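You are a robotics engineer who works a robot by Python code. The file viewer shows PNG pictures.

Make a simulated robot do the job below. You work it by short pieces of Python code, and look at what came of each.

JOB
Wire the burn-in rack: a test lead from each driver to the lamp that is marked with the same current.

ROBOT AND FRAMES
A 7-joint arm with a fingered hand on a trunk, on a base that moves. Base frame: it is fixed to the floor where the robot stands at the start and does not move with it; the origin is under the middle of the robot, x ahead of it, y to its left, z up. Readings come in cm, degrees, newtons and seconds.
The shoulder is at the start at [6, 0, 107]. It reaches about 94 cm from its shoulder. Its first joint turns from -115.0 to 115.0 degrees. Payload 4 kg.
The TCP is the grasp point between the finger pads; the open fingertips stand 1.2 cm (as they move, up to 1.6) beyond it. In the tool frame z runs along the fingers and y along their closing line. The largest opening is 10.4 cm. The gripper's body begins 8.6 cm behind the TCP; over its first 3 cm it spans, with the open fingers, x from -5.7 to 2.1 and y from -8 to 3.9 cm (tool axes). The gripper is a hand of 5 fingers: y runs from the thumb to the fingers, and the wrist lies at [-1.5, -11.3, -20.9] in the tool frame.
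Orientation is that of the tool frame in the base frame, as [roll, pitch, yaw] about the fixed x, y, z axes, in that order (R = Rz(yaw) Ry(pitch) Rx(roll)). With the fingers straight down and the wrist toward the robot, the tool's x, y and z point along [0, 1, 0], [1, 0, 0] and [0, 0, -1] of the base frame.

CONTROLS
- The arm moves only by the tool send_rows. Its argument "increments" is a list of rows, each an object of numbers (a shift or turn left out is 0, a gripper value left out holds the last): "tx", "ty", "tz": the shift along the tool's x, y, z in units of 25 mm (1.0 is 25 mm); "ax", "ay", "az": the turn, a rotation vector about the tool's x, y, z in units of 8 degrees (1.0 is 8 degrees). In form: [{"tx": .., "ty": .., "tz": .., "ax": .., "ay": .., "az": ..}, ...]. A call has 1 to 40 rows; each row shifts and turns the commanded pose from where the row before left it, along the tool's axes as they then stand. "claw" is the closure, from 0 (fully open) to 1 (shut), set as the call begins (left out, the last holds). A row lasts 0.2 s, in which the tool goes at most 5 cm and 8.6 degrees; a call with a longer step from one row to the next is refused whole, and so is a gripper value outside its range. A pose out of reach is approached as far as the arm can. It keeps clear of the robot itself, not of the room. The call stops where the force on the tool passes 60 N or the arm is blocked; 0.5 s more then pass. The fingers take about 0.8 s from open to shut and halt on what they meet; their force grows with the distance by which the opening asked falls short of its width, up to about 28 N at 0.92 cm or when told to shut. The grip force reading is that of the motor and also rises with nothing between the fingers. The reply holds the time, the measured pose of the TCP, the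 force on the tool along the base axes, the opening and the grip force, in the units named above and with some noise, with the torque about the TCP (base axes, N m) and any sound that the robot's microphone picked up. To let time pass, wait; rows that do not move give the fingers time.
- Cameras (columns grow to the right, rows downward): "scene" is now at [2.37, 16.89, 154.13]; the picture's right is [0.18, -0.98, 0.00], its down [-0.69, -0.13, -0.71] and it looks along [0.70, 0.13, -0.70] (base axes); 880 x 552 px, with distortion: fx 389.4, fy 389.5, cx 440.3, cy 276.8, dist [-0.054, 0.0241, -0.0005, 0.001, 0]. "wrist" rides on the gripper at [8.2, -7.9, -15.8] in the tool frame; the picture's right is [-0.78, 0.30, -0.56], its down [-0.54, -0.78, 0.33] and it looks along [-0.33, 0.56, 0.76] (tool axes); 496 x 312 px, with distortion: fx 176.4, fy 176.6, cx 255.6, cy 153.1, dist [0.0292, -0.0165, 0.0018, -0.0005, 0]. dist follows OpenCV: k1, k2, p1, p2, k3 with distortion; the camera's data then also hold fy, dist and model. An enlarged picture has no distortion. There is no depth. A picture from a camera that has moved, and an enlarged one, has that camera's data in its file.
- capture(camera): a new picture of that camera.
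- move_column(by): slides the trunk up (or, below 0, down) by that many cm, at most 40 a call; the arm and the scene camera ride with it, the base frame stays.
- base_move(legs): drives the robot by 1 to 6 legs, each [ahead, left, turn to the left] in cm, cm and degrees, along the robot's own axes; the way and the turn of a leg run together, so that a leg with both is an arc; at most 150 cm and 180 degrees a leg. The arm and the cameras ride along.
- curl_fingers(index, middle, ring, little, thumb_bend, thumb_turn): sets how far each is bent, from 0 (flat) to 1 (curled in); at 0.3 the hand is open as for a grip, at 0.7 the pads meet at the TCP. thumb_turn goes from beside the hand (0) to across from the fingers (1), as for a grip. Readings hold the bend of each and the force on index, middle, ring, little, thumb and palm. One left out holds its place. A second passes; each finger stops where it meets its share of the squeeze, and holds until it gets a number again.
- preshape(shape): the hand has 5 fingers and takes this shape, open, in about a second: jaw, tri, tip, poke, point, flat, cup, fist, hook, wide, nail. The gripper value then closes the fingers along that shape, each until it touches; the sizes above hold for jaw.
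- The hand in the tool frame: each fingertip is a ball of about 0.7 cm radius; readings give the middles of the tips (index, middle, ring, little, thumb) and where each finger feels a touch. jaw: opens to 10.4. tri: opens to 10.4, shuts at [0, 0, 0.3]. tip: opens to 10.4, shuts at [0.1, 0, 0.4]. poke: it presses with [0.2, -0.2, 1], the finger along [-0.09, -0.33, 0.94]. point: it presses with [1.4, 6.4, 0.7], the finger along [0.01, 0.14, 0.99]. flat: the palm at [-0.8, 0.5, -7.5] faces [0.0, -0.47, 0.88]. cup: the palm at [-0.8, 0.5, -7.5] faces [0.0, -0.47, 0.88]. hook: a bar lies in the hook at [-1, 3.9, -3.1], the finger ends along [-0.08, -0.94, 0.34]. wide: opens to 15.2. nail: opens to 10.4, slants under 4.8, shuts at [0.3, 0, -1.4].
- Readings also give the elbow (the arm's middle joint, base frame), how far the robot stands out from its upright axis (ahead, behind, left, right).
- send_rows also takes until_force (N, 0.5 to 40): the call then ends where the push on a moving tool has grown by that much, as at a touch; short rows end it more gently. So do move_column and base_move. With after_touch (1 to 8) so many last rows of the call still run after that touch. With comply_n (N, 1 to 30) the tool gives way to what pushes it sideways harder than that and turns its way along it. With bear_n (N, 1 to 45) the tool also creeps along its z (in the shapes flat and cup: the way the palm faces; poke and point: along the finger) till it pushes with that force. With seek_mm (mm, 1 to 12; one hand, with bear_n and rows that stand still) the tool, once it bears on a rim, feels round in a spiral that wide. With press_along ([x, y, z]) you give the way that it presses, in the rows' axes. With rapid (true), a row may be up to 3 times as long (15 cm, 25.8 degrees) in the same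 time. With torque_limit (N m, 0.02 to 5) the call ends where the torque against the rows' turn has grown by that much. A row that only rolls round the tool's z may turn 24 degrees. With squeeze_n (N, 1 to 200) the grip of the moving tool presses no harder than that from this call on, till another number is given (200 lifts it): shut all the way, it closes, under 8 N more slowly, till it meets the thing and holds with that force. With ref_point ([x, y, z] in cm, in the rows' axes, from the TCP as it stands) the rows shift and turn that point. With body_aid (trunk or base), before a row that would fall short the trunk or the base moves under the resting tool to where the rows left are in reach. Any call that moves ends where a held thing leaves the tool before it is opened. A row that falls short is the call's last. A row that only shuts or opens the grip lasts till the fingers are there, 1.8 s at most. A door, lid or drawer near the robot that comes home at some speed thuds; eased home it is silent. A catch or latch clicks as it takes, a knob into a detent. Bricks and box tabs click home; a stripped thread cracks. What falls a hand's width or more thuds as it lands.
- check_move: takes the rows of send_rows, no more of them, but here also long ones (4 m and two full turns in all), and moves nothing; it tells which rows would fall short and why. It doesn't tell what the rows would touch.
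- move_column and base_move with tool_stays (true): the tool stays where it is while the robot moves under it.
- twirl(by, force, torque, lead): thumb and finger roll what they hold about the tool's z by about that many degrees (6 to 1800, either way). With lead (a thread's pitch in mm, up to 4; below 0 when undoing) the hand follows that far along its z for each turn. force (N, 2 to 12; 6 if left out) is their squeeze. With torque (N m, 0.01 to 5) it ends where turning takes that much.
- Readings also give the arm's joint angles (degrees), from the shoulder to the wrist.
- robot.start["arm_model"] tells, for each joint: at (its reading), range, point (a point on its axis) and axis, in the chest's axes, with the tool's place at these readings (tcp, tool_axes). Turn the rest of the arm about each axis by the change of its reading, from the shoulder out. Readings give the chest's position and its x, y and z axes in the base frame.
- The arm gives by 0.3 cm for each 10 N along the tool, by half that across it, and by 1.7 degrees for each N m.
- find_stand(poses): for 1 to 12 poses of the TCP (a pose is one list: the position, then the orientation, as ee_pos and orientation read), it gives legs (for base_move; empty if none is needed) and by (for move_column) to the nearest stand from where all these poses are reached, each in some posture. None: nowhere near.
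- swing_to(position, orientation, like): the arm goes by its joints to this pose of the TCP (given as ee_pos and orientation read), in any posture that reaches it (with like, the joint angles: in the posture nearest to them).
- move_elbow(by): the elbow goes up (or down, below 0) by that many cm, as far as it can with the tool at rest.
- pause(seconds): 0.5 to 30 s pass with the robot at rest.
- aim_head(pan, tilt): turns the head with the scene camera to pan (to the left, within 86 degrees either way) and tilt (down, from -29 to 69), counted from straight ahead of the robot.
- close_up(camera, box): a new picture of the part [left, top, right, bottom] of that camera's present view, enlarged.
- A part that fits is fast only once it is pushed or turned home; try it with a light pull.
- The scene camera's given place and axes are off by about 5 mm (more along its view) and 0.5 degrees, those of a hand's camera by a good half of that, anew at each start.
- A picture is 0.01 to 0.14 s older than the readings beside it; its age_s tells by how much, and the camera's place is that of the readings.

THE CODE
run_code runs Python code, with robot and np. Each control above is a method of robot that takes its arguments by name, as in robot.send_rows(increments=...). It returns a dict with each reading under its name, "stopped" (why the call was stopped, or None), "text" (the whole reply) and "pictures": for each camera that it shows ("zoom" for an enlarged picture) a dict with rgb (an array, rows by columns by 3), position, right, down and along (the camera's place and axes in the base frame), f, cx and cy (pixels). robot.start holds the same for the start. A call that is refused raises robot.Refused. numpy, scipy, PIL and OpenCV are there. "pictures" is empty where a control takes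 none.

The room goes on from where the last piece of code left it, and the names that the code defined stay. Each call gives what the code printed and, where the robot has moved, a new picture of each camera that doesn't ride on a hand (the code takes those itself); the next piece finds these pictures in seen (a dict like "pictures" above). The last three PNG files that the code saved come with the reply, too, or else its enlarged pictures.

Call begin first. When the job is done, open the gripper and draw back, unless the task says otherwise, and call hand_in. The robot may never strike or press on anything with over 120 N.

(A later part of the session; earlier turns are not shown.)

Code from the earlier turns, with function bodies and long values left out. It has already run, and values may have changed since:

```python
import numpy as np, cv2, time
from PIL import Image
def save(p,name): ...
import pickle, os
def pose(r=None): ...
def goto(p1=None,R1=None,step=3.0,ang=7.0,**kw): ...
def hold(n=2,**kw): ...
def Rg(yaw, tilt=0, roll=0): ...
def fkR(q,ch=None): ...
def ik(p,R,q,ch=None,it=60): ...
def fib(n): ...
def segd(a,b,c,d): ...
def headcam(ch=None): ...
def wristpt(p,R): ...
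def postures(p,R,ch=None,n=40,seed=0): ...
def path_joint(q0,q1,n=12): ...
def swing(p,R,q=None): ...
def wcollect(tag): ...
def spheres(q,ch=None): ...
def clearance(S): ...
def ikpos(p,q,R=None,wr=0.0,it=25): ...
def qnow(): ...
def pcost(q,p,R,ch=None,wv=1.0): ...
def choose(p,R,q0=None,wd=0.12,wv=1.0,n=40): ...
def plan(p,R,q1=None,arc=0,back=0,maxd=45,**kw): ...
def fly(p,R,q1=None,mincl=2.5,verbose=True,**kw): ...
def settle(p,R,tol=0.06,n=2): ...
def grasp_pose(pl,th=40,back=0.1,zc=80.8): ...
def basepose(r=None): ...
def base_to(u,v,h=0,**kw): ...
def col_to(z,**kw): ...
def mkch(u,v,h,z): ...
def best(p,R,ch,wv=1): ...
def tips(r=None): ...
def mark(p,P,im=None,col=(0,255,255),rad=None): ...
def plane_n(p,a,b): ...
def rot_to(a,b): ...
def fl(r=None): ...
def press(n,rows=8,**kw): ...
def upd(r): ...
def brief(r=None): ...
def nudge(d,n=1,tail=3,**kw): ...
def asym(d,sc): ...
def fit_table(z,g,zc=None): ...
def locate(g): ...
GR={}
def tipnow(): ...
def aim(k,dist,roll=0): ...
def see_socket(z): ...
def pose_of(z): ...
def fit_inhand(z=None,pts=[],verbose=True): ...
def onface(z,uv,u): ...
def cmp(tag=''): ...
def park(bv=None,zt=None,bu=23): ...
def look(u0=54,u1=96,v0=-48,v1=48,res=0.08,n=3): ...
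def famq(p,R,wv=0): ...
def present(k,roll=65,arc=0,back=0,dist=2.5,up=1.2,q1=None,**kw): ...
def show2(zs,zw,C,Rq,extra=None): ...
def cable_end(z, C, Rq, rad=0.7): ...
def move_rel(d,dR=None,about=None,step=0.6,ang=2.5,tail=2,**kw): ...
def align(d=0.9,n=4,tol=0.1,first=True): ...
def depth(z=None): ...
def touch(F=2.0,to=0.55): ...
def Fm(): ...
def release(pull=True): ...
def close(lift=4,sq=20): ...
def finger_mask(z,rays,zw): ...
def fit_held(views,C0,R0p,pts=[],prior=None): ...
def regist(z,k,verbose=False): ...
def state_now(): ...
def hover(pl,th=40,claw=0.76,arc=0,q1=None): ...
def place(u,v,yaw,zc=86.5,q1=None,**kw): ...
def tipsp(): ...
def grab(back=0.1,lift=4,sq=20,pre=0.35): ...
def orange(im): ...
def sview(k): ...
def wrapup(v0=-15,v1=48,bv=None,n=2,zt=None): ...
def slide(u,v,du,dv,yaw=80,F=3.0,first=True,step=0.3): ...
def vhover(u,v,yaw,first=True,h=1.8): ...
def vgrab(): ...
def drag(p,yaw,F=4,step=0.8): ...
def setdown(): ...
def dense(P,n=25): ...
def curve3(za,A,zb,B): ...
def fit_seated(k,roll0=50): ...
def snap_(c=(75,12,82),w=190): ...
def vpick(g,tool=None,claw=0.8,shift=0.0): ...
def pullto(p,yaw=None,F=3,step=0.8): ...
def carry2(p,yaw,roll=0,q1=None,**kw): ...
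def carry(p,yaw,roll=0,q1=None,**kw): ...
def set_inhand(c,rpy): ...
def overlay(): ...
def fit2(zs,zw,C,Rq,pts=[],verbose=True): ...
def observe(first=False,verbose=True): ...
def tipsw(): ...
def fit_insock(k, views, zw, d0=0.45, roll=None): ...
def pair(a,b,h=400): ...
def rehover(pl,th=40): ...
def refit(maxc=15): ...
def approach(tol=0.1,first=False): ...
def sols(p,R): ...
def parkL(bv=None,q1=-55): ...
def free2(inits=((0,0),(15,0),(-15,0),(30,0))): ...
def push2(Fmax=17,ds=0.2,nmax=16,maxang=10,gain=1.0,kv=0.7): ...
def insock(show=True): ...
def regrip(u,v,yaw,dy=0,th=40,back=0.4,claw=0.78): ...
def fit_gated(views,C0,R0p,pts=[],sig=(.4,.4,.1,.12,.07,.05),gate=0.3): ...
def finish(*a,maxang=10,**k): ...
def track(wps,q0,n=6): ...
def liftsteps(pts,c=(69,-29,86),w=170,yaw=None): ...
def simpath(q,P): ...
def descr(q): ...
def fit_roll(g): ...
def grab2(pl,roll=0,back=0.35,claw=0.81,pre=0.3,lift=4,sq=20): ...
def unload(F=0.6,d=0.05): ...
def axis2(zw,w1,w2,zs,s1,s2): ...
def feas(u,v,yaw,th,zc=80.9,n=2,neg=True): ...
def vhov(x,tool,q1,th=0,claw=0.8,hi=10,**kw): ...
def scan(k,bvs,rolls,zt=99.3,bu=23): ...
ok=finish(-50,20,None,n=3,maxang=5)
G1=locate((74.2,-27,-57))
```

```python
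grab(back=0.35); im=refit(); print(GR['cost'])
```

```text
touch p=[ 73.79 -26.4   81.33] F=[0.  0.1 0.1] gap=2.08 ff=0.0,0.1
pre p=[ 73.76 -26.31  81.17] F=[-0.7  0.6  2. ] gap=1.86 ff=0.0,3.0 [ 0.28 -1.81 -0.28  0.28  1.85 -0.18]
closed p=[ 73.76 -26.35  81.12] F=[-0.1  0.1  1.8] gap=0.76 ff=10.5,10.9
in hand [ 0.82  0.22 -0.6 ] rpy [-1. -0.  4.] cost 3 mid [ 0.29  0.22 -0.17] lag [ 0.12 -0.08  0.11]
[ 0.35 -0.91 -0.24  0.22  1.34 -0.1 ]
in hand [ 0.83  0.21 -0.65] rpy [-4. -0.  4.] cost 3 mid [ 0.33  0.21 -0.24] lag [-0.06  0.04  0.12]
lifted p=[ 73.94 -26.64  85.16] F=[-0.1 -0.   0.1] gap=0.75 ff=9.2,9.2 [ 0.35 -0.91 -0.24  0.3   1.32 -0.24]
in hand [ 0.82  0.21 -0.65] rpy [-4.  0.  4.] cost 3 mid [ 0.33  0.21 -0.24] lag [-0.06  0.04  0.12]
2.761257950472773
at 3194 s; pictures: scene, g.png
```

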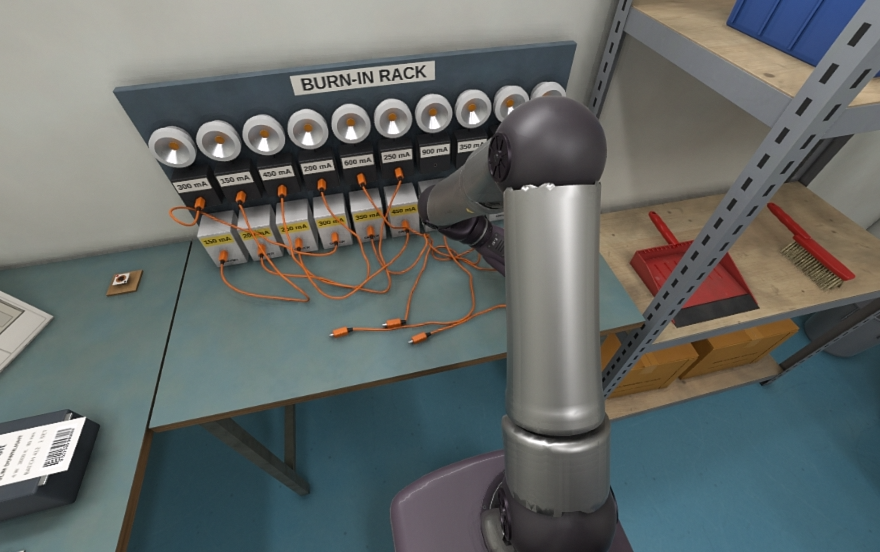

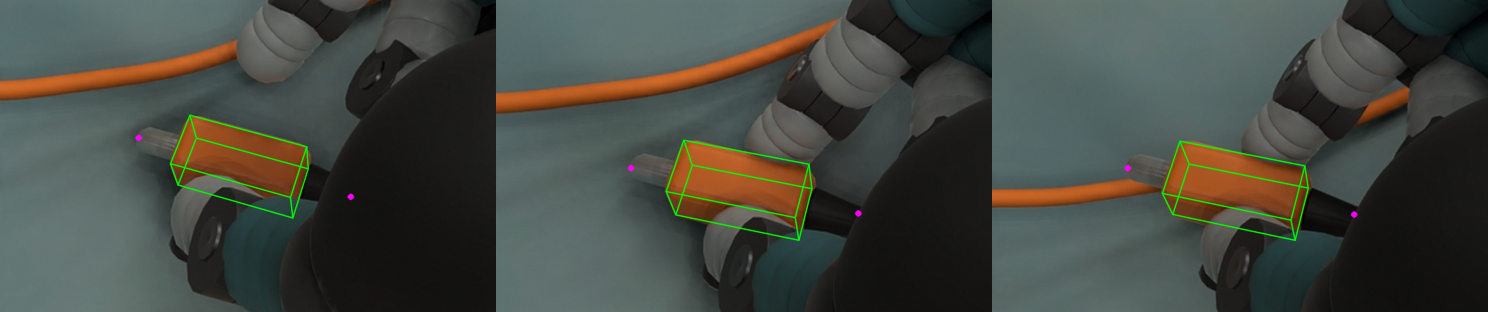

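```python
hold(3,claw=1.0,squeeze_n=26); ims=[]
for p in ([74,-34,85.5],[74,-42,86]):
    ok=pullto(p,-57,F=2.5); ims.append(snap_((80,-20,82),170))
    if not ok: break
im=refit(8)
save({'rgb':np.hstack(ims+[cv2.resize(im,(614,ims[0].shape[0]))])},'w.png')
```

```text
p=[ 74.04 -33.76  85.43] F=[ 0.   0.1 -0.6] gap=0.73 ff=10.5,10.5 [ 14.  42.   9.  94. 120. -74.   7.]
p=[ 73.96 -42.19  86.1 ] F=[-0.1  0.   0.3] gap=0.73 ff=10.5,10.6 [ 22.  42.   7.  90. 118. -68.  -0.]
in hand [ 0.88  0.17 -0.62] rpy [-1.  0.  4.] cost 3 mid [ 0.38  0.19 -0.21] lag [ 0.15  0.17 -0.06]
at 3203 s; pictures: scene, w.png
```

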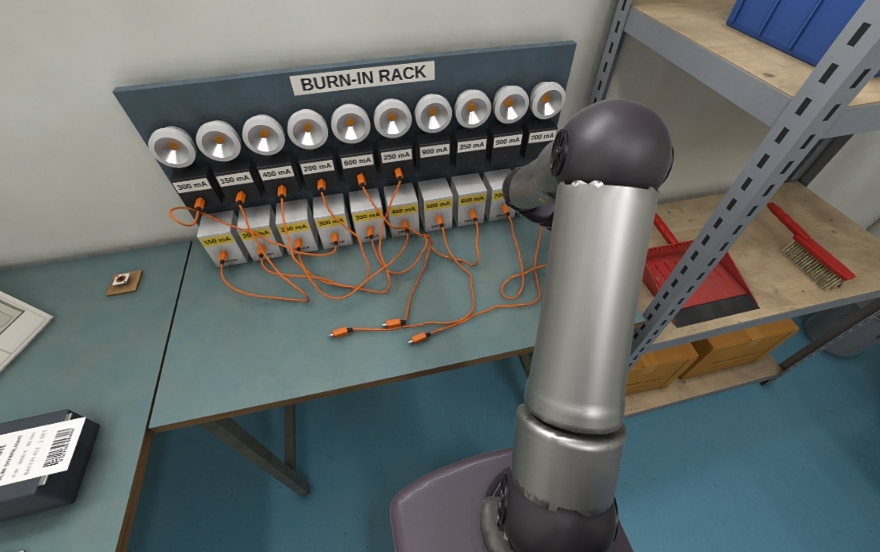

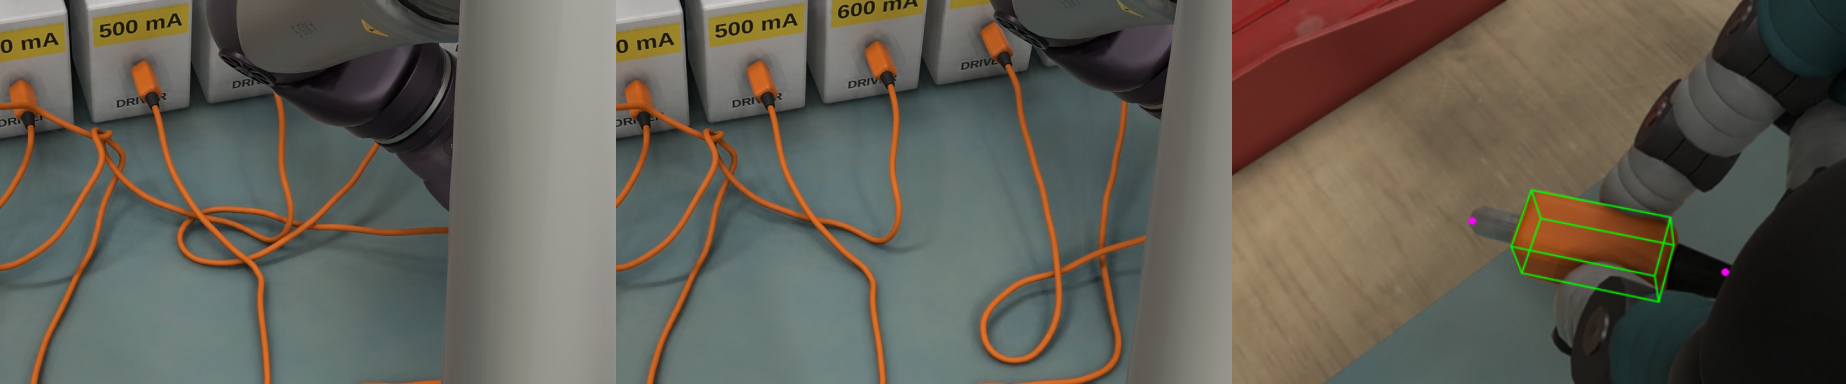

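```python
carry2([79,-40,91],-38,5); im1=refit(8)
carry2([82,-38,96.5],-15,20); im2=refit(8)
upd(robot.aim_head(pan=-30,tilt=38))
p,R=aim(19,4,36); q,e=ik(p+[0,0,0.6],R,[56,48,58,75,128,-52,-62]); print(np.round(q),e)
present(19,roll=36,mincl=2,dist=4,up=0.6,q1=q)
T,a=observe(False); save({'rgb':np.hstack([pair(im1,im2),GR['ima']])},'w.png')
```

```text
fly 1 clear 5.5 low 85.5 [ 25.  35.  11.  92. 114. -56. -13.]
p=[ 79.02 -39.9   91.  ] F=[0.  0.3 0.5] gap=0.77 ff=11.9,11.9
in hand [ 0.82  0.21 -0.61] rpy [-0. -0.  4.] cost 2 mid [ 0.29  0.17 -0.19] lag [ 0.2  -0.23 -0.03]
fly 2 clear 6.6 low 90.1 [ 43.  27.  24.  92. 133. -37. -49.]
p=[ 82.15 -37.97  96.37] F=[-1.1  0.4 -0.2] gap=0.71 ff=11.8,11.7
in hand [ 0.83  0.23 -0.62] rpy [-2. -0.  4.] cost 6 mid [ 0.29  0.24 -0.21] lag [-0.12 -0.07  0.23]
[ 65.  47.  61.  76. 132. -53. -66.] 7.640396489999765e-07
fly 2 clear 5.9 low 95.0 [ 65.  47.  61.  76. 132. -53. -66.]
p=[ 86.99 -36.41  97.58] F=[-0.7 -0.8 -0.8] gap=0.72 ff=10.9,10.9
hand [ 0.88  0.23 -0.59] [3. 0. 3.] cost 20 [0.54, 0.87, -0.013] | tip-soc [-3.93 -0.05  0.65] axis [ 1.   -0.   -0.01]
at 3211 s; pictures: scene
```

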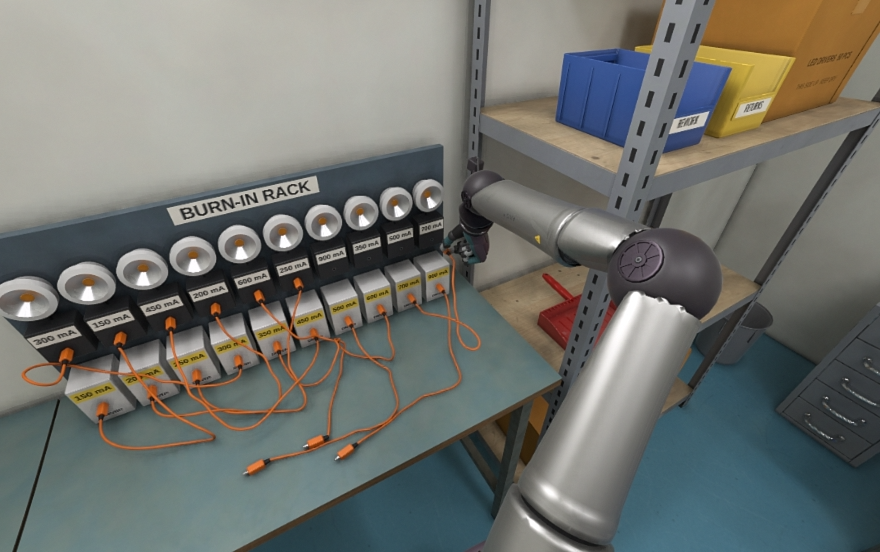

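```python
ok=approach()
if not ok: ok=approach()
print(ok,np.round(qnow()),np.round(clearance(spheres(qnow()))[6:],1))
```

```text
hand [ 0.89  0.23 -0.6 ] [2. 0. 3.] cost 20 [0.54, 0.86, -0.014] | tip-soc [-3.92 -0.06  0.65] axis [ 1.   -0.01 -0.01]
hand [ 0.89  0.24 -0.62] [-2. -2.  3.] cost 24 [0.45, 0.91, -0.005] | tip-soc [-0.92 -0.08  0.29] axis [ 1.   -0.03  0.03]
hand [ 0.88  0.22 -0.6 ] [0. 1. 4.] cost 16 [0.54, 0.96, -0.01] | tip-soc [-0.93  0.17 -0.12] axis [ 1.    0.01 -0.01]
hand [ 0.89  0.24 -0.62] [-0. -1.  3.] cost 23 [0.51, 0.87, -0.01] | tip-soc [-0.79 -0.24 -0.06] axis [ 1.   -0.03  0.01]
hand [ 0.89  0.24 -0.62] [-0. -1.  3.] cost 22 [0.5, 0.89, -0.01] | tip-soc [-0.79 -0.24 -0.06] axis [ 1.   -0.03  0.01]
hand [ 0.89  0.24 -0.66] [-3. -4.  3.] cost 29 [0.46, 0.9, 0.001] | tip-soc [-0.94 -0.12  0.12] axis [ 1.   -0.07  0.05]
hand [ 0.87  0.23 -0.57] [0. 1. 4.] cost 17 [0.47, 0.96, -0.012] | tip-soc [-0.97  0.33 -0.2 ] axis [ 0.99  0.08 -0.07]
hand [ 0.93  0.2  -0.55] [3. 1. 2.] cost 21 [0.48, 0.89, -0.013] | tip-soc [-0.95 -0.03 -0.01] axis [ 1.   -0.02 -0.01]
touch depth 0.28 stopped p=[ 91.12 -36.32  96.87] F=[-0.5  0.4 -0.4] gap=0.63 ff=11.3,11.3
True [ 58.  51.  58.  68. 130. -53. -65.] [ 6.   7.4  8.   7.8  4.7  8.7  8.9  8.8  8.7  9.5 12.7 28.  25.4 18.6]
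at 3222 s; pictures: scene, w.png
```

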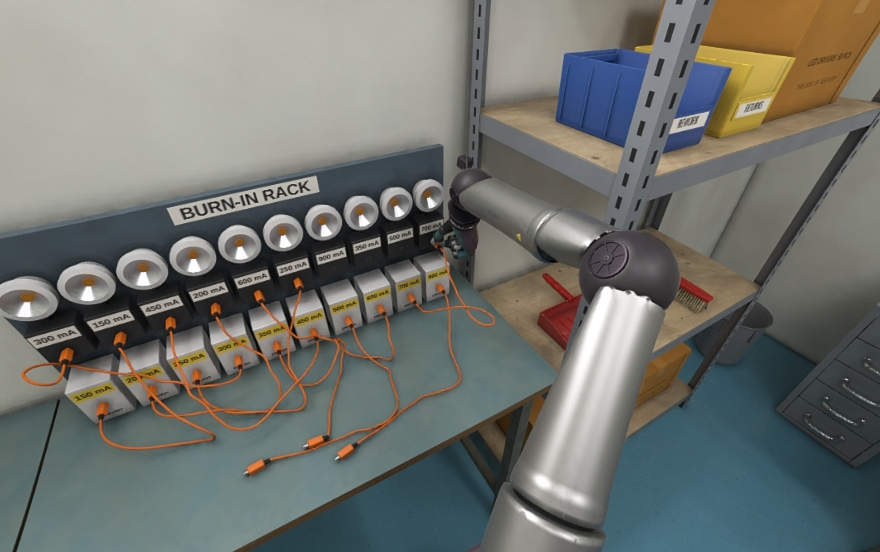

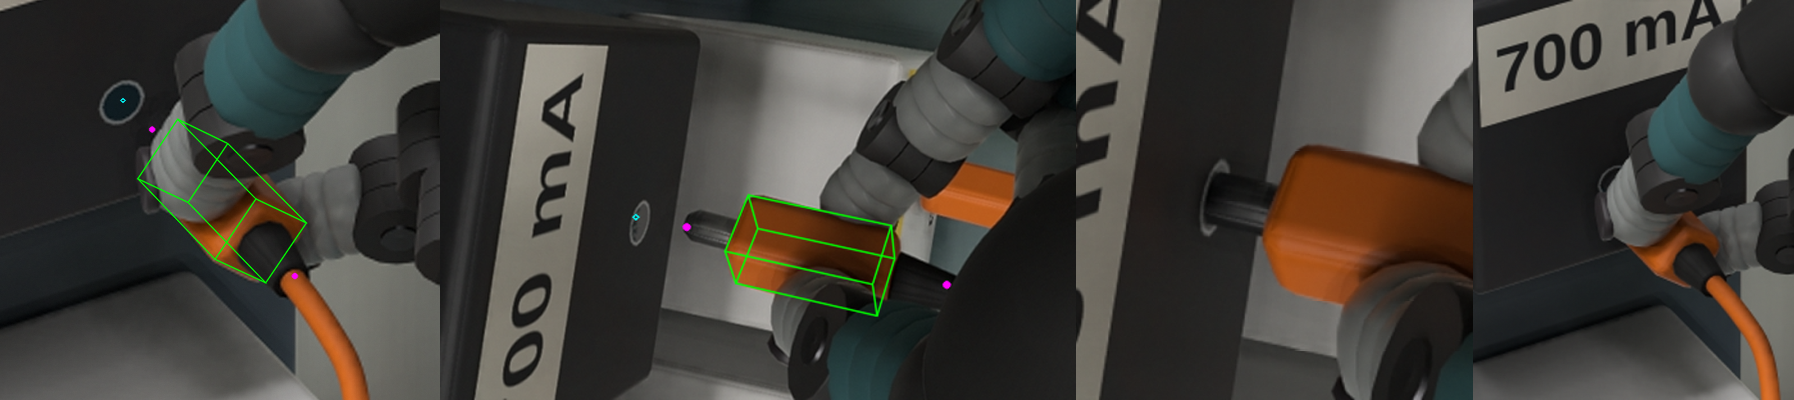

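```python
print(fkR(np.array([34,18,5,118,0,-38,30.]))[0])
def wrapup(v0=-15,v1=48,bv=None,n=2,zt=None,bu=23):
    release(); im=np.array(Image.open('w.png'))[:,:,:3]; os.remove('w.png')
    save({'rgb':np.hstack([im[:,100:450],im[:,600:950]])},'p.png')
    p0=pose()[0]; goto([p0[0]-8,p0[1],p0[2]+2],None,step=1.5)
    park(bv,zt,bu); look(54,96,v0,v1,0.075 if v1-v0<75 else 0.085,n)
ok=finish(-50,20,None,n=3,maxang=4); print(ok)
```

```text
[ 80.6  -35.28 102.01]
s 0.2 th 0 lat 0.00 0.00 | depth 0.21 tilt b 0 n 2 cost 17 | tips [-2.6 -2.6] F [-2.8  0.2 -0.1] 
s 0.4 th 3 lat 0.00 0.00 | depth 0.23 tilt b 1 n 0 cost 12 | tips [-2.4 -2.4] F [-4.5  0.1  0.8] 
s 0.6 th 4 lat 0.00 0.00 | depth 0.43 tilt b 2 n 2 cost 18 | tips [-2.2 -2.3] F [-7.5  0.6  0.9] 
s 0.8 th 4 lat 0.05 0.00 | depth 0.56 tilt b 2 n 2 cost 16 | tips [-2.2 -2.3] F [-9.   0.7  1.5] 
s 1.0 th 4 lat 0.10 0.00 | depth 0.63 tilt b 2 n 2 cost 14 | tips [-2.2 -2.2] F [-10.5   0.9   1.5] 
HEARD 3228.9 snap
s 1.2 th 4 lat 0.15 -0.00 | depth 0.84 tilt b -2 n 3 cost 17 | tips [-1.9 -1.9] F [-8.4  0.7  1.1] SNAP
extra depth 0.85 yaw -0 pitch 2 roll 1 cost 27 F [-12.    1.1   1.3]
pull p=[ 91.8  -36.21  96.91] F=[ 2.7  1.  -1.3] gap=0.57 ff=23.1,23.1 depth 0.88
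p=[ 88.37 -37.41 103.05] F=[0.  0.1 0.7] gap=2.69 ff=0.1,0.0
True
at 3246 s; pictures: scene, p.png, map.png
```

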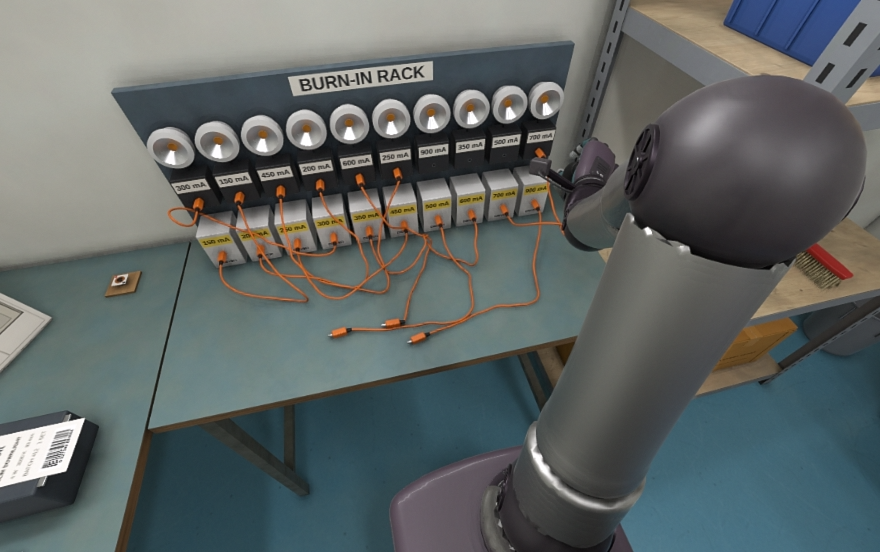

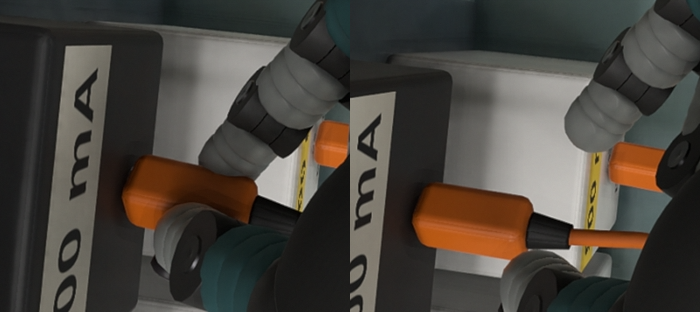

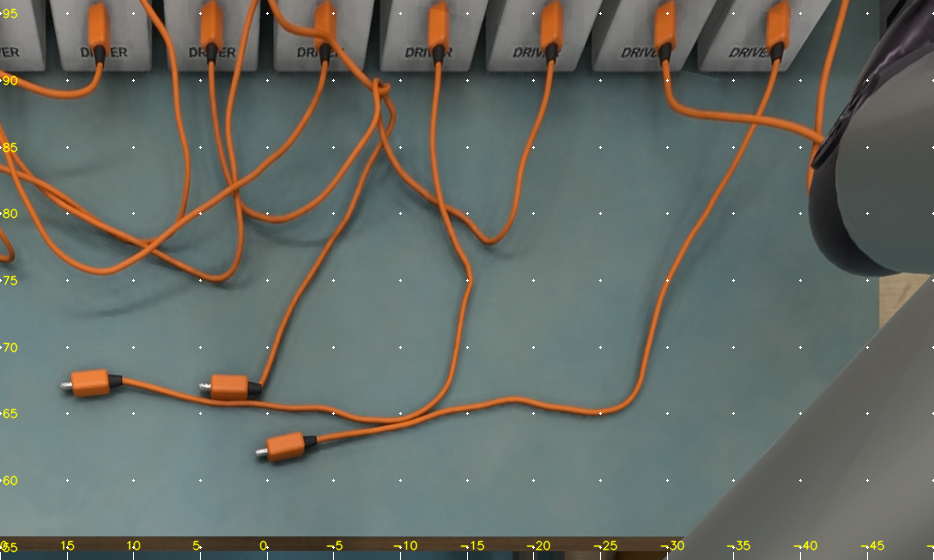

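```python
H2=locate((67.3,13.3,90)); Y2=locate((67,2.8,88)); J1=locate((62.5,-1.3,100))
def scanpick(pl,bases,zt=99.3,th=38):
    gp,gR=grasp_pose(pl,th,0.3,zc=80.9)
    for b in bases:
        ch=mkch(b[0],b[1],0,zt); out=[]
        for q0 in ([55,55,70,120,50,-30,-50],[40,45,50,115,45,20,-55],[65,70,85,120,50,-40,-60]):
            q,e=ik(gp,gR,q0,ch)
            if e<1e-3: out.append((np.round(q).astype(int).tolist(),float(round(clearance(spheres(q,ch))[6:].min(),1)),round(pcost(q,gp,gR,ch,wv=0))))
        print(b,out)
scanpick(H2,[(23,-10),(15,-10),(15,0),(10,0),(15,10)])
GR['th']=38; set_inhand([0.8,0.1,-0.6],[0,-3,3]); scan(18,(-3,-10,-16),(36,45,55)); GR.pop('C_t');
```

```text
locate [67.22 13.21 95.4 ] 1.0
locate [66.43  2.81 89.37] 0.53
locate [ 62.46  -1.38 102.13] 0.99
(23, -10) [([45, 66, 72, 130, 37, -31, -47], 3.5, 70), ([47, 72, 75, 130, 42, -35, -56], 3.5, 79), ([48, 77, 78, 130, 45, -38, -62], 3.5, 93)]
(15, -10) [([39, 64, 67, 116, 47, -20, -56], 3.5, 61), ([40, 65, 67, 116, 48, -20, -58], 3.5, 58), ([43, 74, 74, 116, 55, -28, -72], 3.5, 29)]
(15, 0) [([52, 58, 61, 117, 49, -4, -62], 3.5, 124), ([52, 58, 61, 117, 51, -4, -65], 3.5, 123), ([55, 63, 65, 117, 70, -8, -87], 3.5, 106)]
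(10, 0) [([42, 55, 52, 107, 56, 4, -65], 3.5, 123), ([43, 55, 52, 107, 50, 4, -59], 3.5, 126), ([37, 50, 44, 107, 79, 10, -83], 3.5, 102)]
(15, 10) [([59, 51, 51, 113, 47, 15, -65], 3.5, 82), ([59, 51, 51, 113, 47, 15, -65], 3.5, 82), ([53, 46, 42, 113, 64, 20, -78], 3.5, 59)]
-3 36 [([52, 48, 50, 65, 140, -55, -72], 3.2, 33), ([56, 53, 62, 65, 128, -60, -67], 3.2, 0), ([47, 45, 38, 65, 152, -52, -78], 3.2, 79)]
-3 45 [([55, 53, 55, 61, 145, -60, -76], 2.6, 53), ([58, 58, 66, 61, 133, -63, -71], 2.6, 4), ([50, 49, 43, 61, 157, -57, -81], 2.6, 100)]
-3 55 [([57, 58, 59, 56, 150, -65, -78], 1.8, 71), ([60, 63, 71, 56, 138, -68, -73], 1.8, 23), ([53, 54, 47, 56, 162, -62, -83], 1.8, 121)]
-10 36 [([48, 43, 49, 72, 140, -53, -63], 3.2, 30), ([53, 49, 61, 72, 127, -57, -58], 3.2, 0), ([41, 39, 36, 72, 151, -49, -69], 3.2, 77)]
-10 45 [([52, 47, 54, 70, 145, -55, -67], 2.6, 53), ([56, 53, 66, 70, 132, -59, -61], 2.6, 8), ([46, 43, 41, 70, 157, -52, -73], 2.6, 101)]
-10 55 [([56, 53, 59, 66, 150, -58, -70], 1.8, 88), ([59, 58, 71, 66, 138, -62, -64], 1.8, 64), ([51, 48, 47, 66, 163, -56, -77], 1.8, 124)]
-16 36 [([43, 40, 48, 77, 139, -51, -56], 3.2, 26), ([49, 46, 61, 77, 126, -57, -50], 3.2, 18), ([35, 36, 34, 77, 150, -48, -62], 3.2, 74)]
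-16 45 [([48, 44, 53, 75, 144, -52, -60], 2.6, 67), ([53, 50, 65, 75, 132, -57, -53], 2.6, 55), ([41, 39, 40, 75, 157, -49, -67], 2.6, 100)]
-16 55 [([52, 49, 58, 73, 150, -54, -63], 1.8, 133), ([56, 55, 70, 73, 137, -58, -56], 1.8, 114), ([47, 44, 47, 73, 163, -52, -70], 1.8, 148)]
at 3246 s; pictures: 4380_zoom.png, 4382_zoom.png, 4384_zoom.png
```

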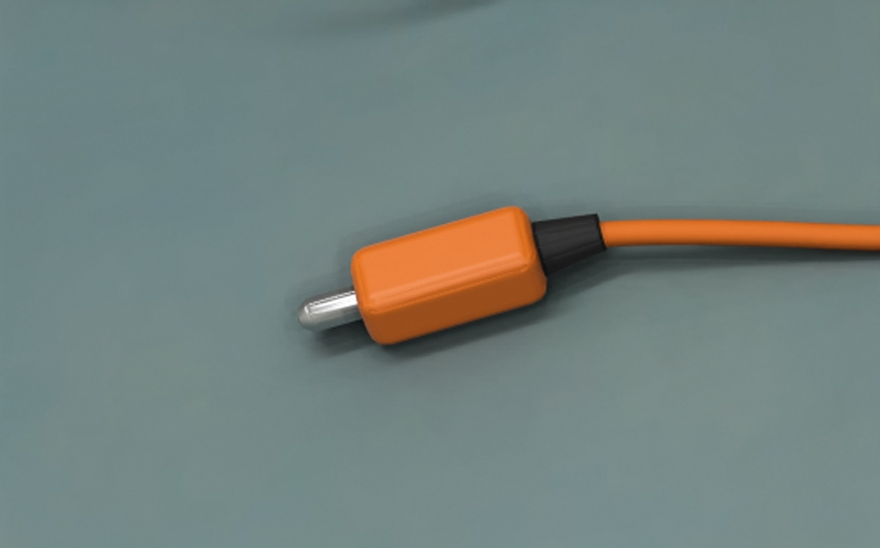

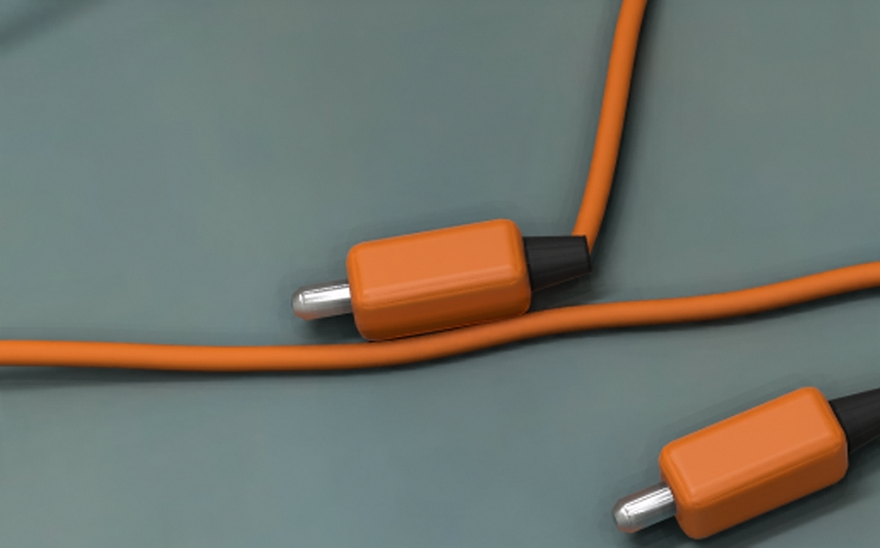

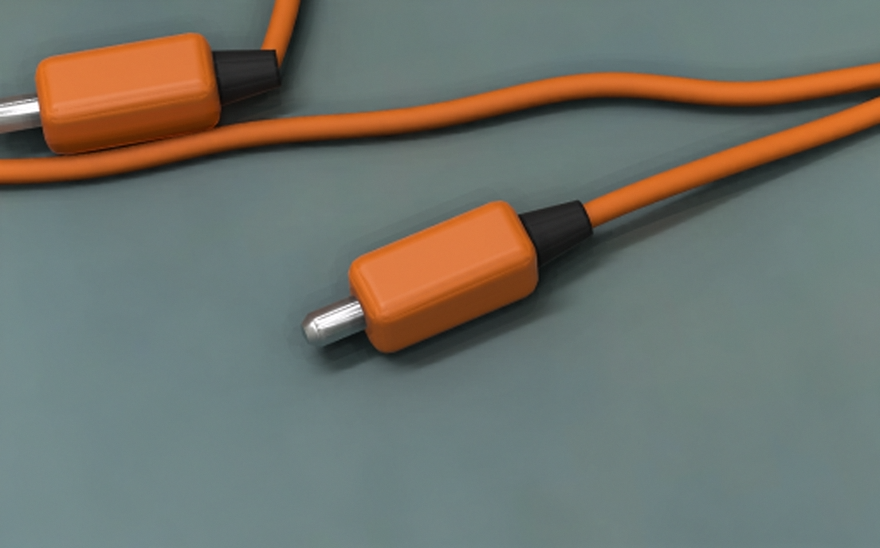

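```python
print(base_to(15,-10)); upd(robot.aim_head(pan=0,tilt=48))
H2=locate(H2)
hover(H2,38,claw=0.78,q1=[40,60,70,116,55,-15,-65])
grab(back=0.35); im=refit(); print(GR['cost'])
```

```text
[ 15.39 -10.09   0.45]
locate [67.25 13.2  95.06] 1.0
fly 3 clear 8.7 low 88.7 [ 37.  39.  62. 115.  80.  -4. -68.]
wrist fit [66.97 13.04 96.28] 0.62 d [-0.28 -0.16  1.21] [ 41.  62.  69. 116.  52. -21. -59.]
touch p=[67.3  12.41 81.27] F=[-0.   0.1  0.6] gap=2.31 ff=0.0,1.2
pre p=[67.28 12.71 81.22] F=[0.  0.  1.2] gap=2.24 ff=0.0,1.9 [ 0.27 -1.8  -0.35  0.16  1.71 -0.14]
closed p=[67.24 12.69 81.22] F=[-0.3  0.3  2.2] gap=0.66 ff=15.1,17.6
in hand [ 0.69  0.07 -0.59] rpy [-4. -0.  5.] cost 6 mid [ 0.44  0.11 -0.1 ] lag [ 0.01 -0.02  0.05]
[ 0.58 -1.03 -0.09  0.29  1.25 -0.11]
in hand [ 0.61  0.08 -0.63] rpy [-1. -0. -3.] cost 4 mid [ 0.32  0.05 -0.15] lag [ 0.07 -0.12  0.05]
lifted p=[67.4  12.65 85.26] F=[ 0.3 -0.6  0.4] gap=0.54 ff=9.0,9.0 [ 0.32 -1.18 -0.27  0.31  1.27 -0.02]
in hand [ 0.61  0.08 -0.63] rpy [-3. -0. -3.] cost 5 mid [ 0.32  0.05 -0.15] lag [ 0.07 -0.12  0.05]
4.655710885746082
at 3269 s; pictures: scene, g.png
```

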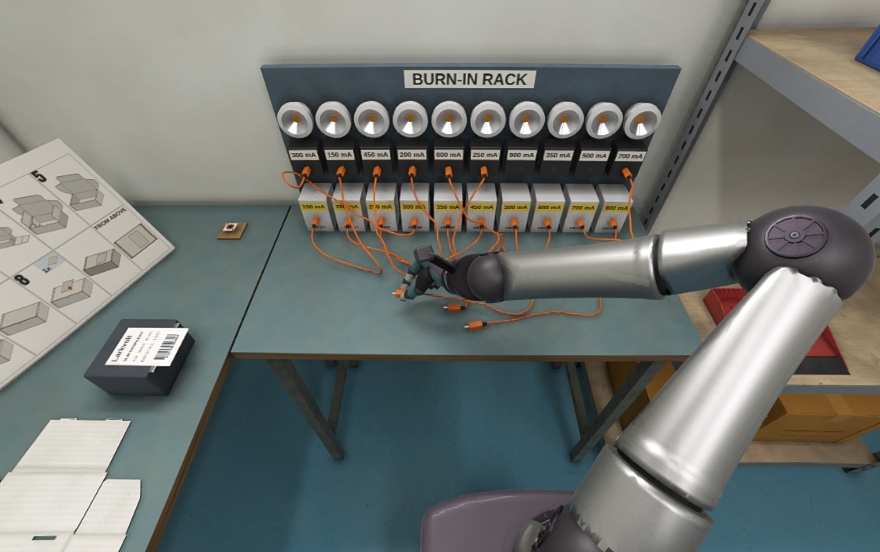

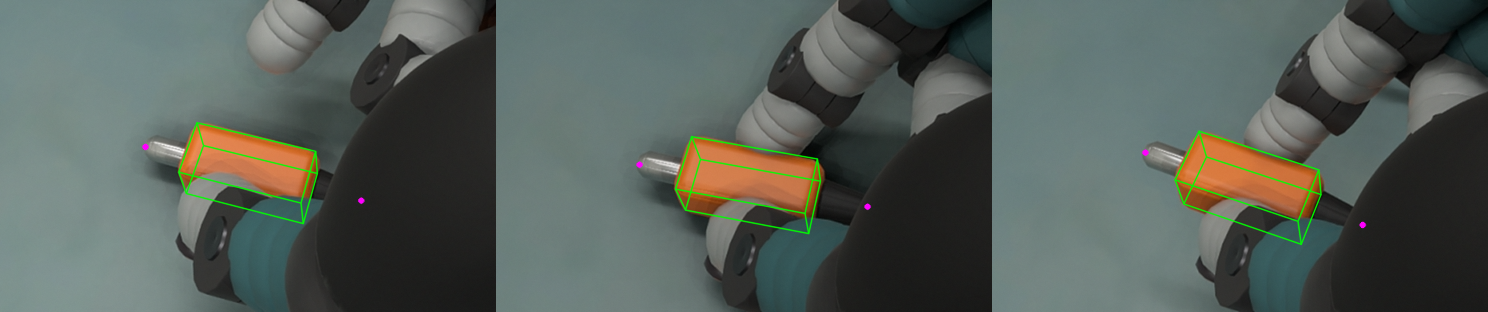

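```python
hold(3,claw=1.0,squeeze_n=26); ims=[]
for p,y,rl in [([71,8,89],72,0),([75,0,93],48,8),([78,-11,95],22,20)]:
    R=Rg(y,38,rl); q,e=ik(np.array(p,float),R,0.5*(qnow()+np.array([45,40,60,105,90,-30,-35])))
    fly(p,R,q,maxd=20); print(brief()); refit(8)
    ims.append(snap_((70,-12,82),230))
save({'rgb':np.hstack(ims)},'w.png')
```

```text
fly 2 clear 4.3 low 84.3 [ 41.  44.  68. 118.  58. -29. -36.]
p=[71.    7.87 89.08] F=[-0.6  0.3  0.8] gap=0.62 ff=11.6,11.5
in hand [ 0.63  0.06 -0.62] rpy [-5.  0. -1.] cost 6 mid [ 0.33  0.15 -0.14] lag [-0.02  0.08  0.02]
fly 2 clear 8.0 low 88.0 [ 43.  35.  66. 111.  89. -33. -42.]
p=[75.06 -0.05 93.03] F=[-0.5  0.1 -0.7] gap=0.62 ff=11.6,11.5
in hand [ 0.66  0.15 -0.61] rpy [29. -0. -4.] cost 23 mid [ 0.33  0.15 -0.14] lag [-0.01 -0.01 -0.04]
fly 2 clear 11.9 low 91.9 [ 50.  36.  66. 102. 108. -42. -44.]
p=[ 78.08 -10.89  95.01] F=[-0.5 -0.3  0.1] gap=0.61 ff=11.8,12.0
in hand [ 0.59  0.09 -0.66] rpy [-3. -0. -1.] cost 4 mid [ 0.34  0.1  -0.19] lag [-0.09  0.13  0.07]
at 3277 s; pictures: scene, w.png
```

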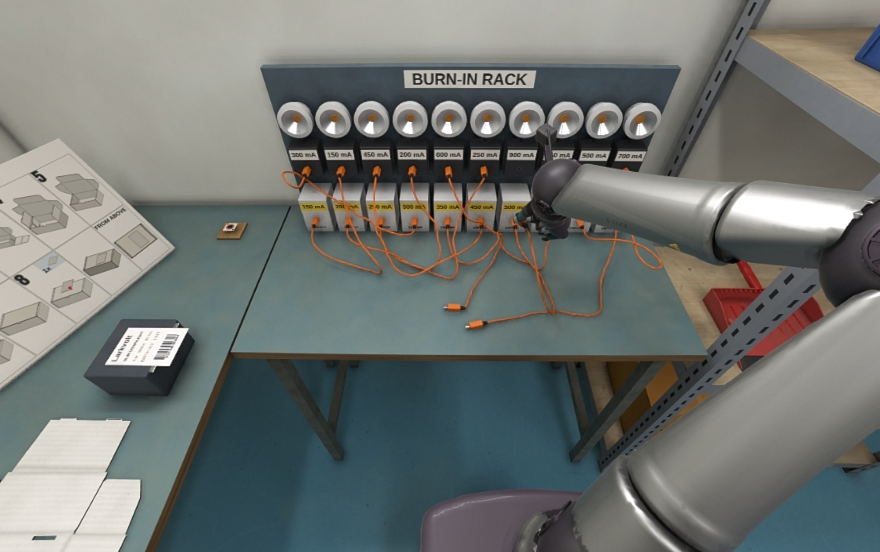

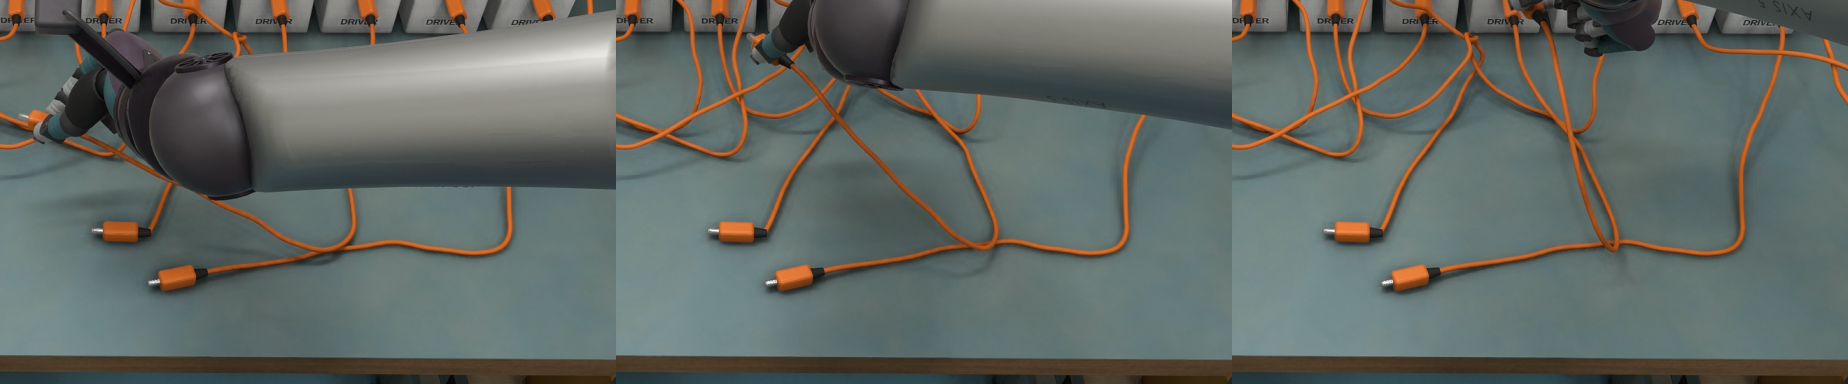

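```python
R=Rg(8,38,30); p=np.array([81,-22,97.]); q,e=ik(p,R,[52,40,60,88,120,-48,-55]); fly(p,R,q,maxd=20); print(brief())
print(base_to(23,-10,tool_stays=True),brief(),np.round(qnow())); im=refit(8)
upd(robot.aim_head(pan=-25,tilt=38))
p,R=aim(18,3.5,44); q,e=ik(p+[0,0,0.6],R,[58,46,62,80,130,-52,-58]); print(np.round(q),e)
present(18,roll=44,mincl=2,dist=3.5,up=0.6,q1=q)
T,a=observe(False); save({'rgb':GR['ima']},'w.png')
```

```text
fly 1 clear 11.1 low 94.1 [ 56.  40.  62.  89. 124. -46. -54.]
p=[ 81.02 -22.05  96.95] F=[-0.1  1.3 -0.3] gap=0.62 ff=11.8,11.7
[ 22.42 -10.33   0.65] p=[ 80.76 -21.97  97.02] F=[ 0.1  0.3 -0.3] gap=0.62 ff=11.7,11.7 [ 72.  32.  72. 104. 127. -40. -54.]
in hand [ 0.61  0.08 -0.66] rpy [-3. -0. -1.] cost 4 mid [ 0.34  0.1  -0.19] lag [0.13 0.02 0.07]
[ 66.  47.  67.  83. 135. -48. -61.] 4.024260711362245e-07
fly 1 clear 5.1 low 95.7 [ 66.  47.  67.  83. 135. -48. -61.]
p=[ 87.59 -28.36  97.55] F=[-0.  -0.8 -1. ] gap=0.62 ff=11.8,11.7
hand [ 0.62  0.12 -0.61] [-0. -1. -2.] cost 17 [0.68, 0.78, -0.014] | tip-soc [-3.57 -0.08  0.71] axis [ 1.   -0.01  0.  ]
at 3283 s; pictures: scene, w.png
```

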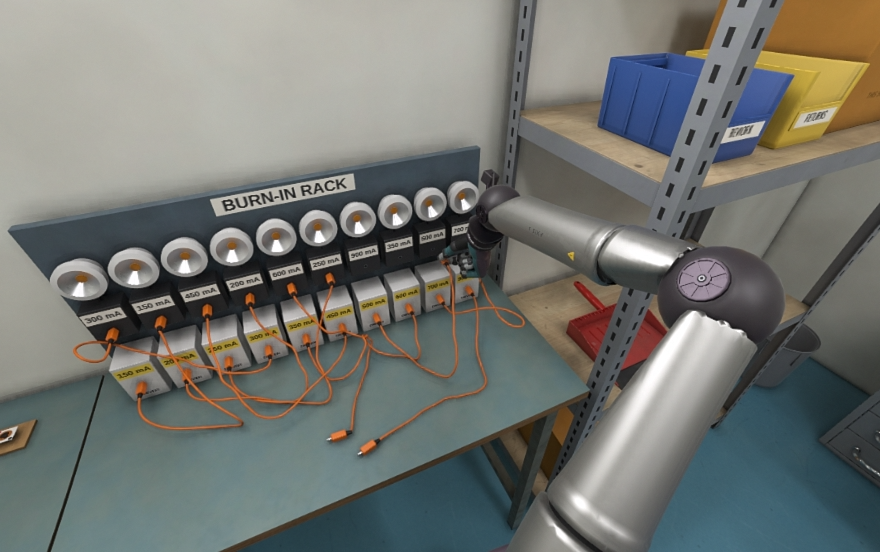

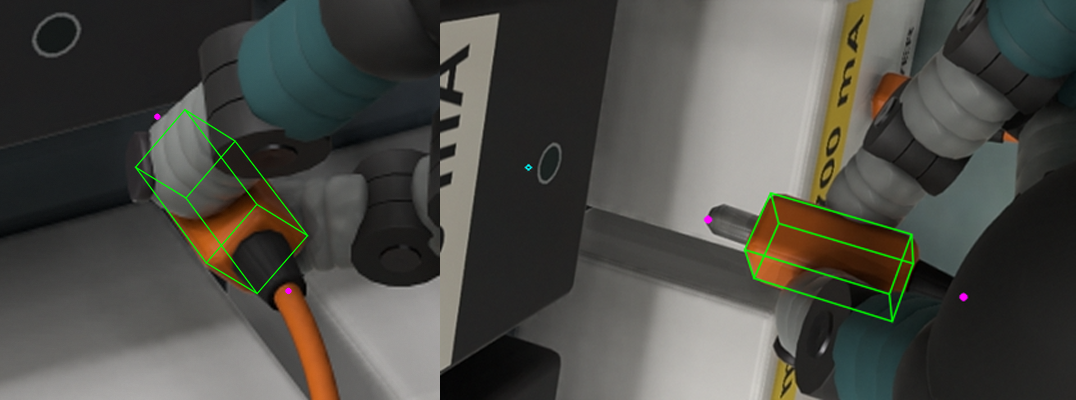

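```python
ok=approach()
if not ok: ok=approach()
print(ok,np.round(qnow()),np.round(clearance(spheres(qnow()))[6:],1))
```

```text
hand [ 0.62  0.12 -0.61] [-0. -1. -2.] cost 17 [0.68, 0.78, -0.014] | tip-soc [-3.57 -0.08  0.71] axis [ 1.   -0.01  0.  ]
hand [ 0.66  0.11 -0.65] [-0. -1. -3.] cost 23 [0.59, 0.74, -0.013] | tip-soc [-0.88 -0.13  0.01] axis [ 1.   -0.04 -0.  ]
hand [ 0.68  0.06 -0.62] [ 2.  3. -1.] cost 21 [0.71, 0.75, -0.014] | tip-soc [-0.86  0.32 -0.1 ] axis [ 1.    0.03 -0.03]
hand [ 0.67  0.11 -0.65] [-0. -1. -3.] cost 22 [0.61, 0.75, -0.012] | tip-soc [-0.92 -0.24 -0.01] axis [ 1.   -0.04 -0.01]
hand [ 0.67  0.12 -0.65] [ 0. -1. -3.] cost 23 [0.61, 0.73, -0.012] | tip-soc [-0.93 -0.25 -0.01] axis [ 1.   -0.05 -0.01]
hand [ 0.66  0.1  -0.65] [-1. -1. -2.] cost 23 [0.62, 0.73, -0.01] | tip-soc [-0.92  0.04 -0.02] axis [ 1.   -0.02 -0.  ]
touch depth 0.22 stopped p=[ 91.38 -28.29  96.91] F=[-0.9 -0.5 -1.5] gap=0.58 ff=12.5,11.2
True [ 60.  51.  65.  76. 134. -50. -61.] [ 5.9  7.8  9.7 11.7  4.4  8.8 12.4 11.3 10.2 10.1 12.5 27.9 25.1 18.3]
at 3293 s; pictures: scene, w.png
```

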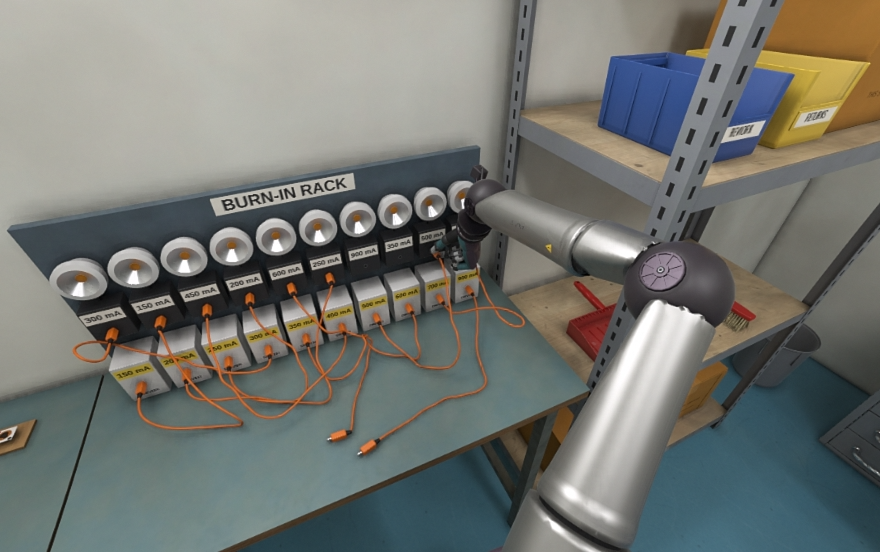

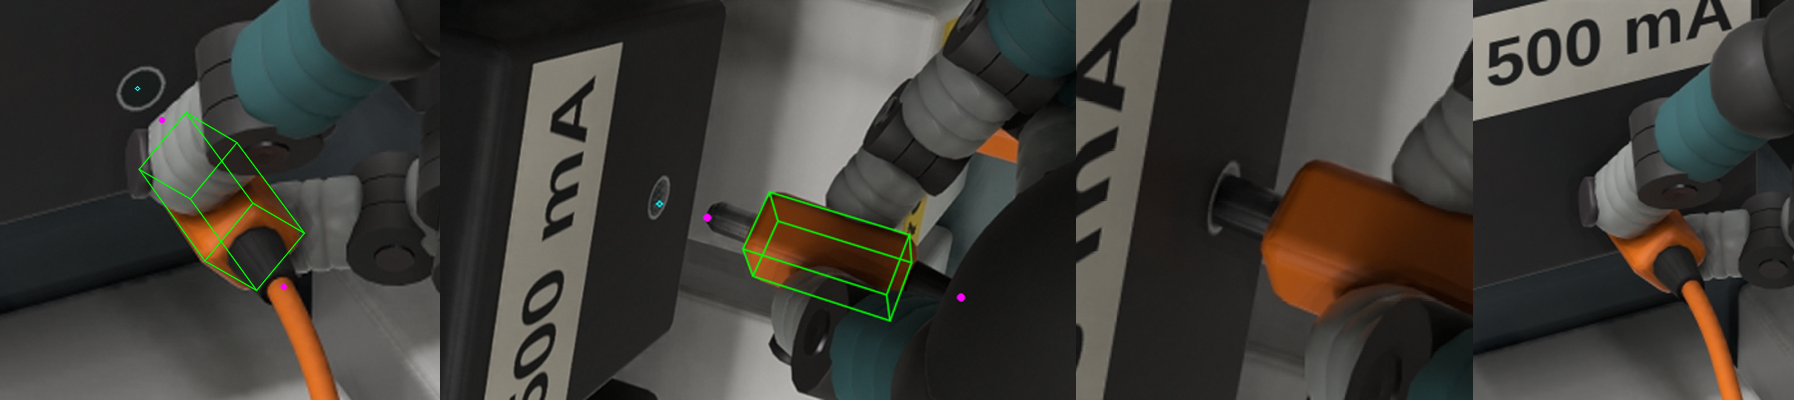

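```python
ok=finish(-50,20,None,n=3,maxang=4); print(ok)
```

```text
s 0.2 th 0 lat 0.00 0.00 | depth 0.19 tilt b -3 n -0 cost 30 | tips [-2.3 -2.3] F [-3.1 -0.9 -0.9] 
s 0.4 th -3 lat -0.09 0.00 | depth 0.45 tilt b 12 n 3 cost 30 | tips [-2.1 -2.1] F [-5.3 -0.5 -0.8] 
s 0.4 th -3 lat 0.07 0.00 | depth 0.30 tilt b 11 n 3 cost 31 | tips [-2.  -2.1] F [-5.1 -1.3 -0.8] 
s 0.4 th -3 lat 0.23 -0.00 | depth 0.54 tilt b 11 n 4 cost 31 | tips [-2.1 -2.1] F [-5.8 -1.7 -2.1] 
s 0.4 th -3 lat 0.40 0.00 | depth 0.49 tilt b 7 n 6 cost 35 | tips [-2.1 -2.1] F [-4.1 -3.1 -3.6] 
s 0.6 th -3 lat 0.56 0.07 | depth 0.57 tilt b 9 n 5 cost 31 | tips [-2.  -2.1] F [-6.6 -4.2 -4. ] 
s 0.6 th -3 lat 0.69 0.13 | depth 0.57 tilt b 8 n 4 cost 31 | tips [-2.1 -2.1] F [-7.7 -4.9 -4.3] 
s 0.6 th -3 lat 0.68 0.15 | depth 0.57 tilt b 9 n 4 cost 34 | tips [-2.1 -2.3] F [-7.8 -4.6 -4.4] 
s 0.6 th 1 lat 0.68 0.17 | depth 0.61 tilt b 6 n 3 cost 46 | tips [-2. -2.] F [-6.6 -5.6 -4.7] 
s 0.8 th 1 lat 0.69 0.14 | depth 0.45 tilt b 4 n 5 cost 40 | tips [-2.  -2.1] F [-10.   -5.   -4.7] 
s 1.0 th 3 lat 0.68 0.18 | depth 0.48 tilt b 2 n 5 cost 42 | tips [-2.1 -2.1] F [-12.3  -5.6  -4.4] 
s 1.2 th 3 lat 0.67 0.22 | depth 0.49 tilt b 2 n 5 cost 40 | tips [-2.1 -2.1] F [-14.8  -5.4  -3.7] 
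s 1.4 th 3 lat 0.65 0.26 | depth 0.67 tilt b -3 n 1 cost 19 | tips [-1.5 -1.8] F [-14.1  -5.6  -4. ] 
HEARD 3306.0 snap
s 1.6 th 4 lat 0.56 0.26 | depth 0.88 tilt b -5 n 3 cost 12 | tips [-1.4 -1.6] F [-12.   -5.2  -5.1] SNAP
extra depth 1.00 yaw -0 pitch 1 roll -3 cost 7 F [-14.4  -6.3  -5.4]
pull p=[ 92.32 -28.14  97.21] F=[ 3.  -1.7 -1.4] gap=0.55 ff=25.1,23.0 depth 1.25
p=[ 89.14 -29.41 102.75] F=[ 0.3 -0.8  0. ] gap=2.36 ff=0.0,0.0
True
at 3323 s; pictures: scene, p.png, map.png
```

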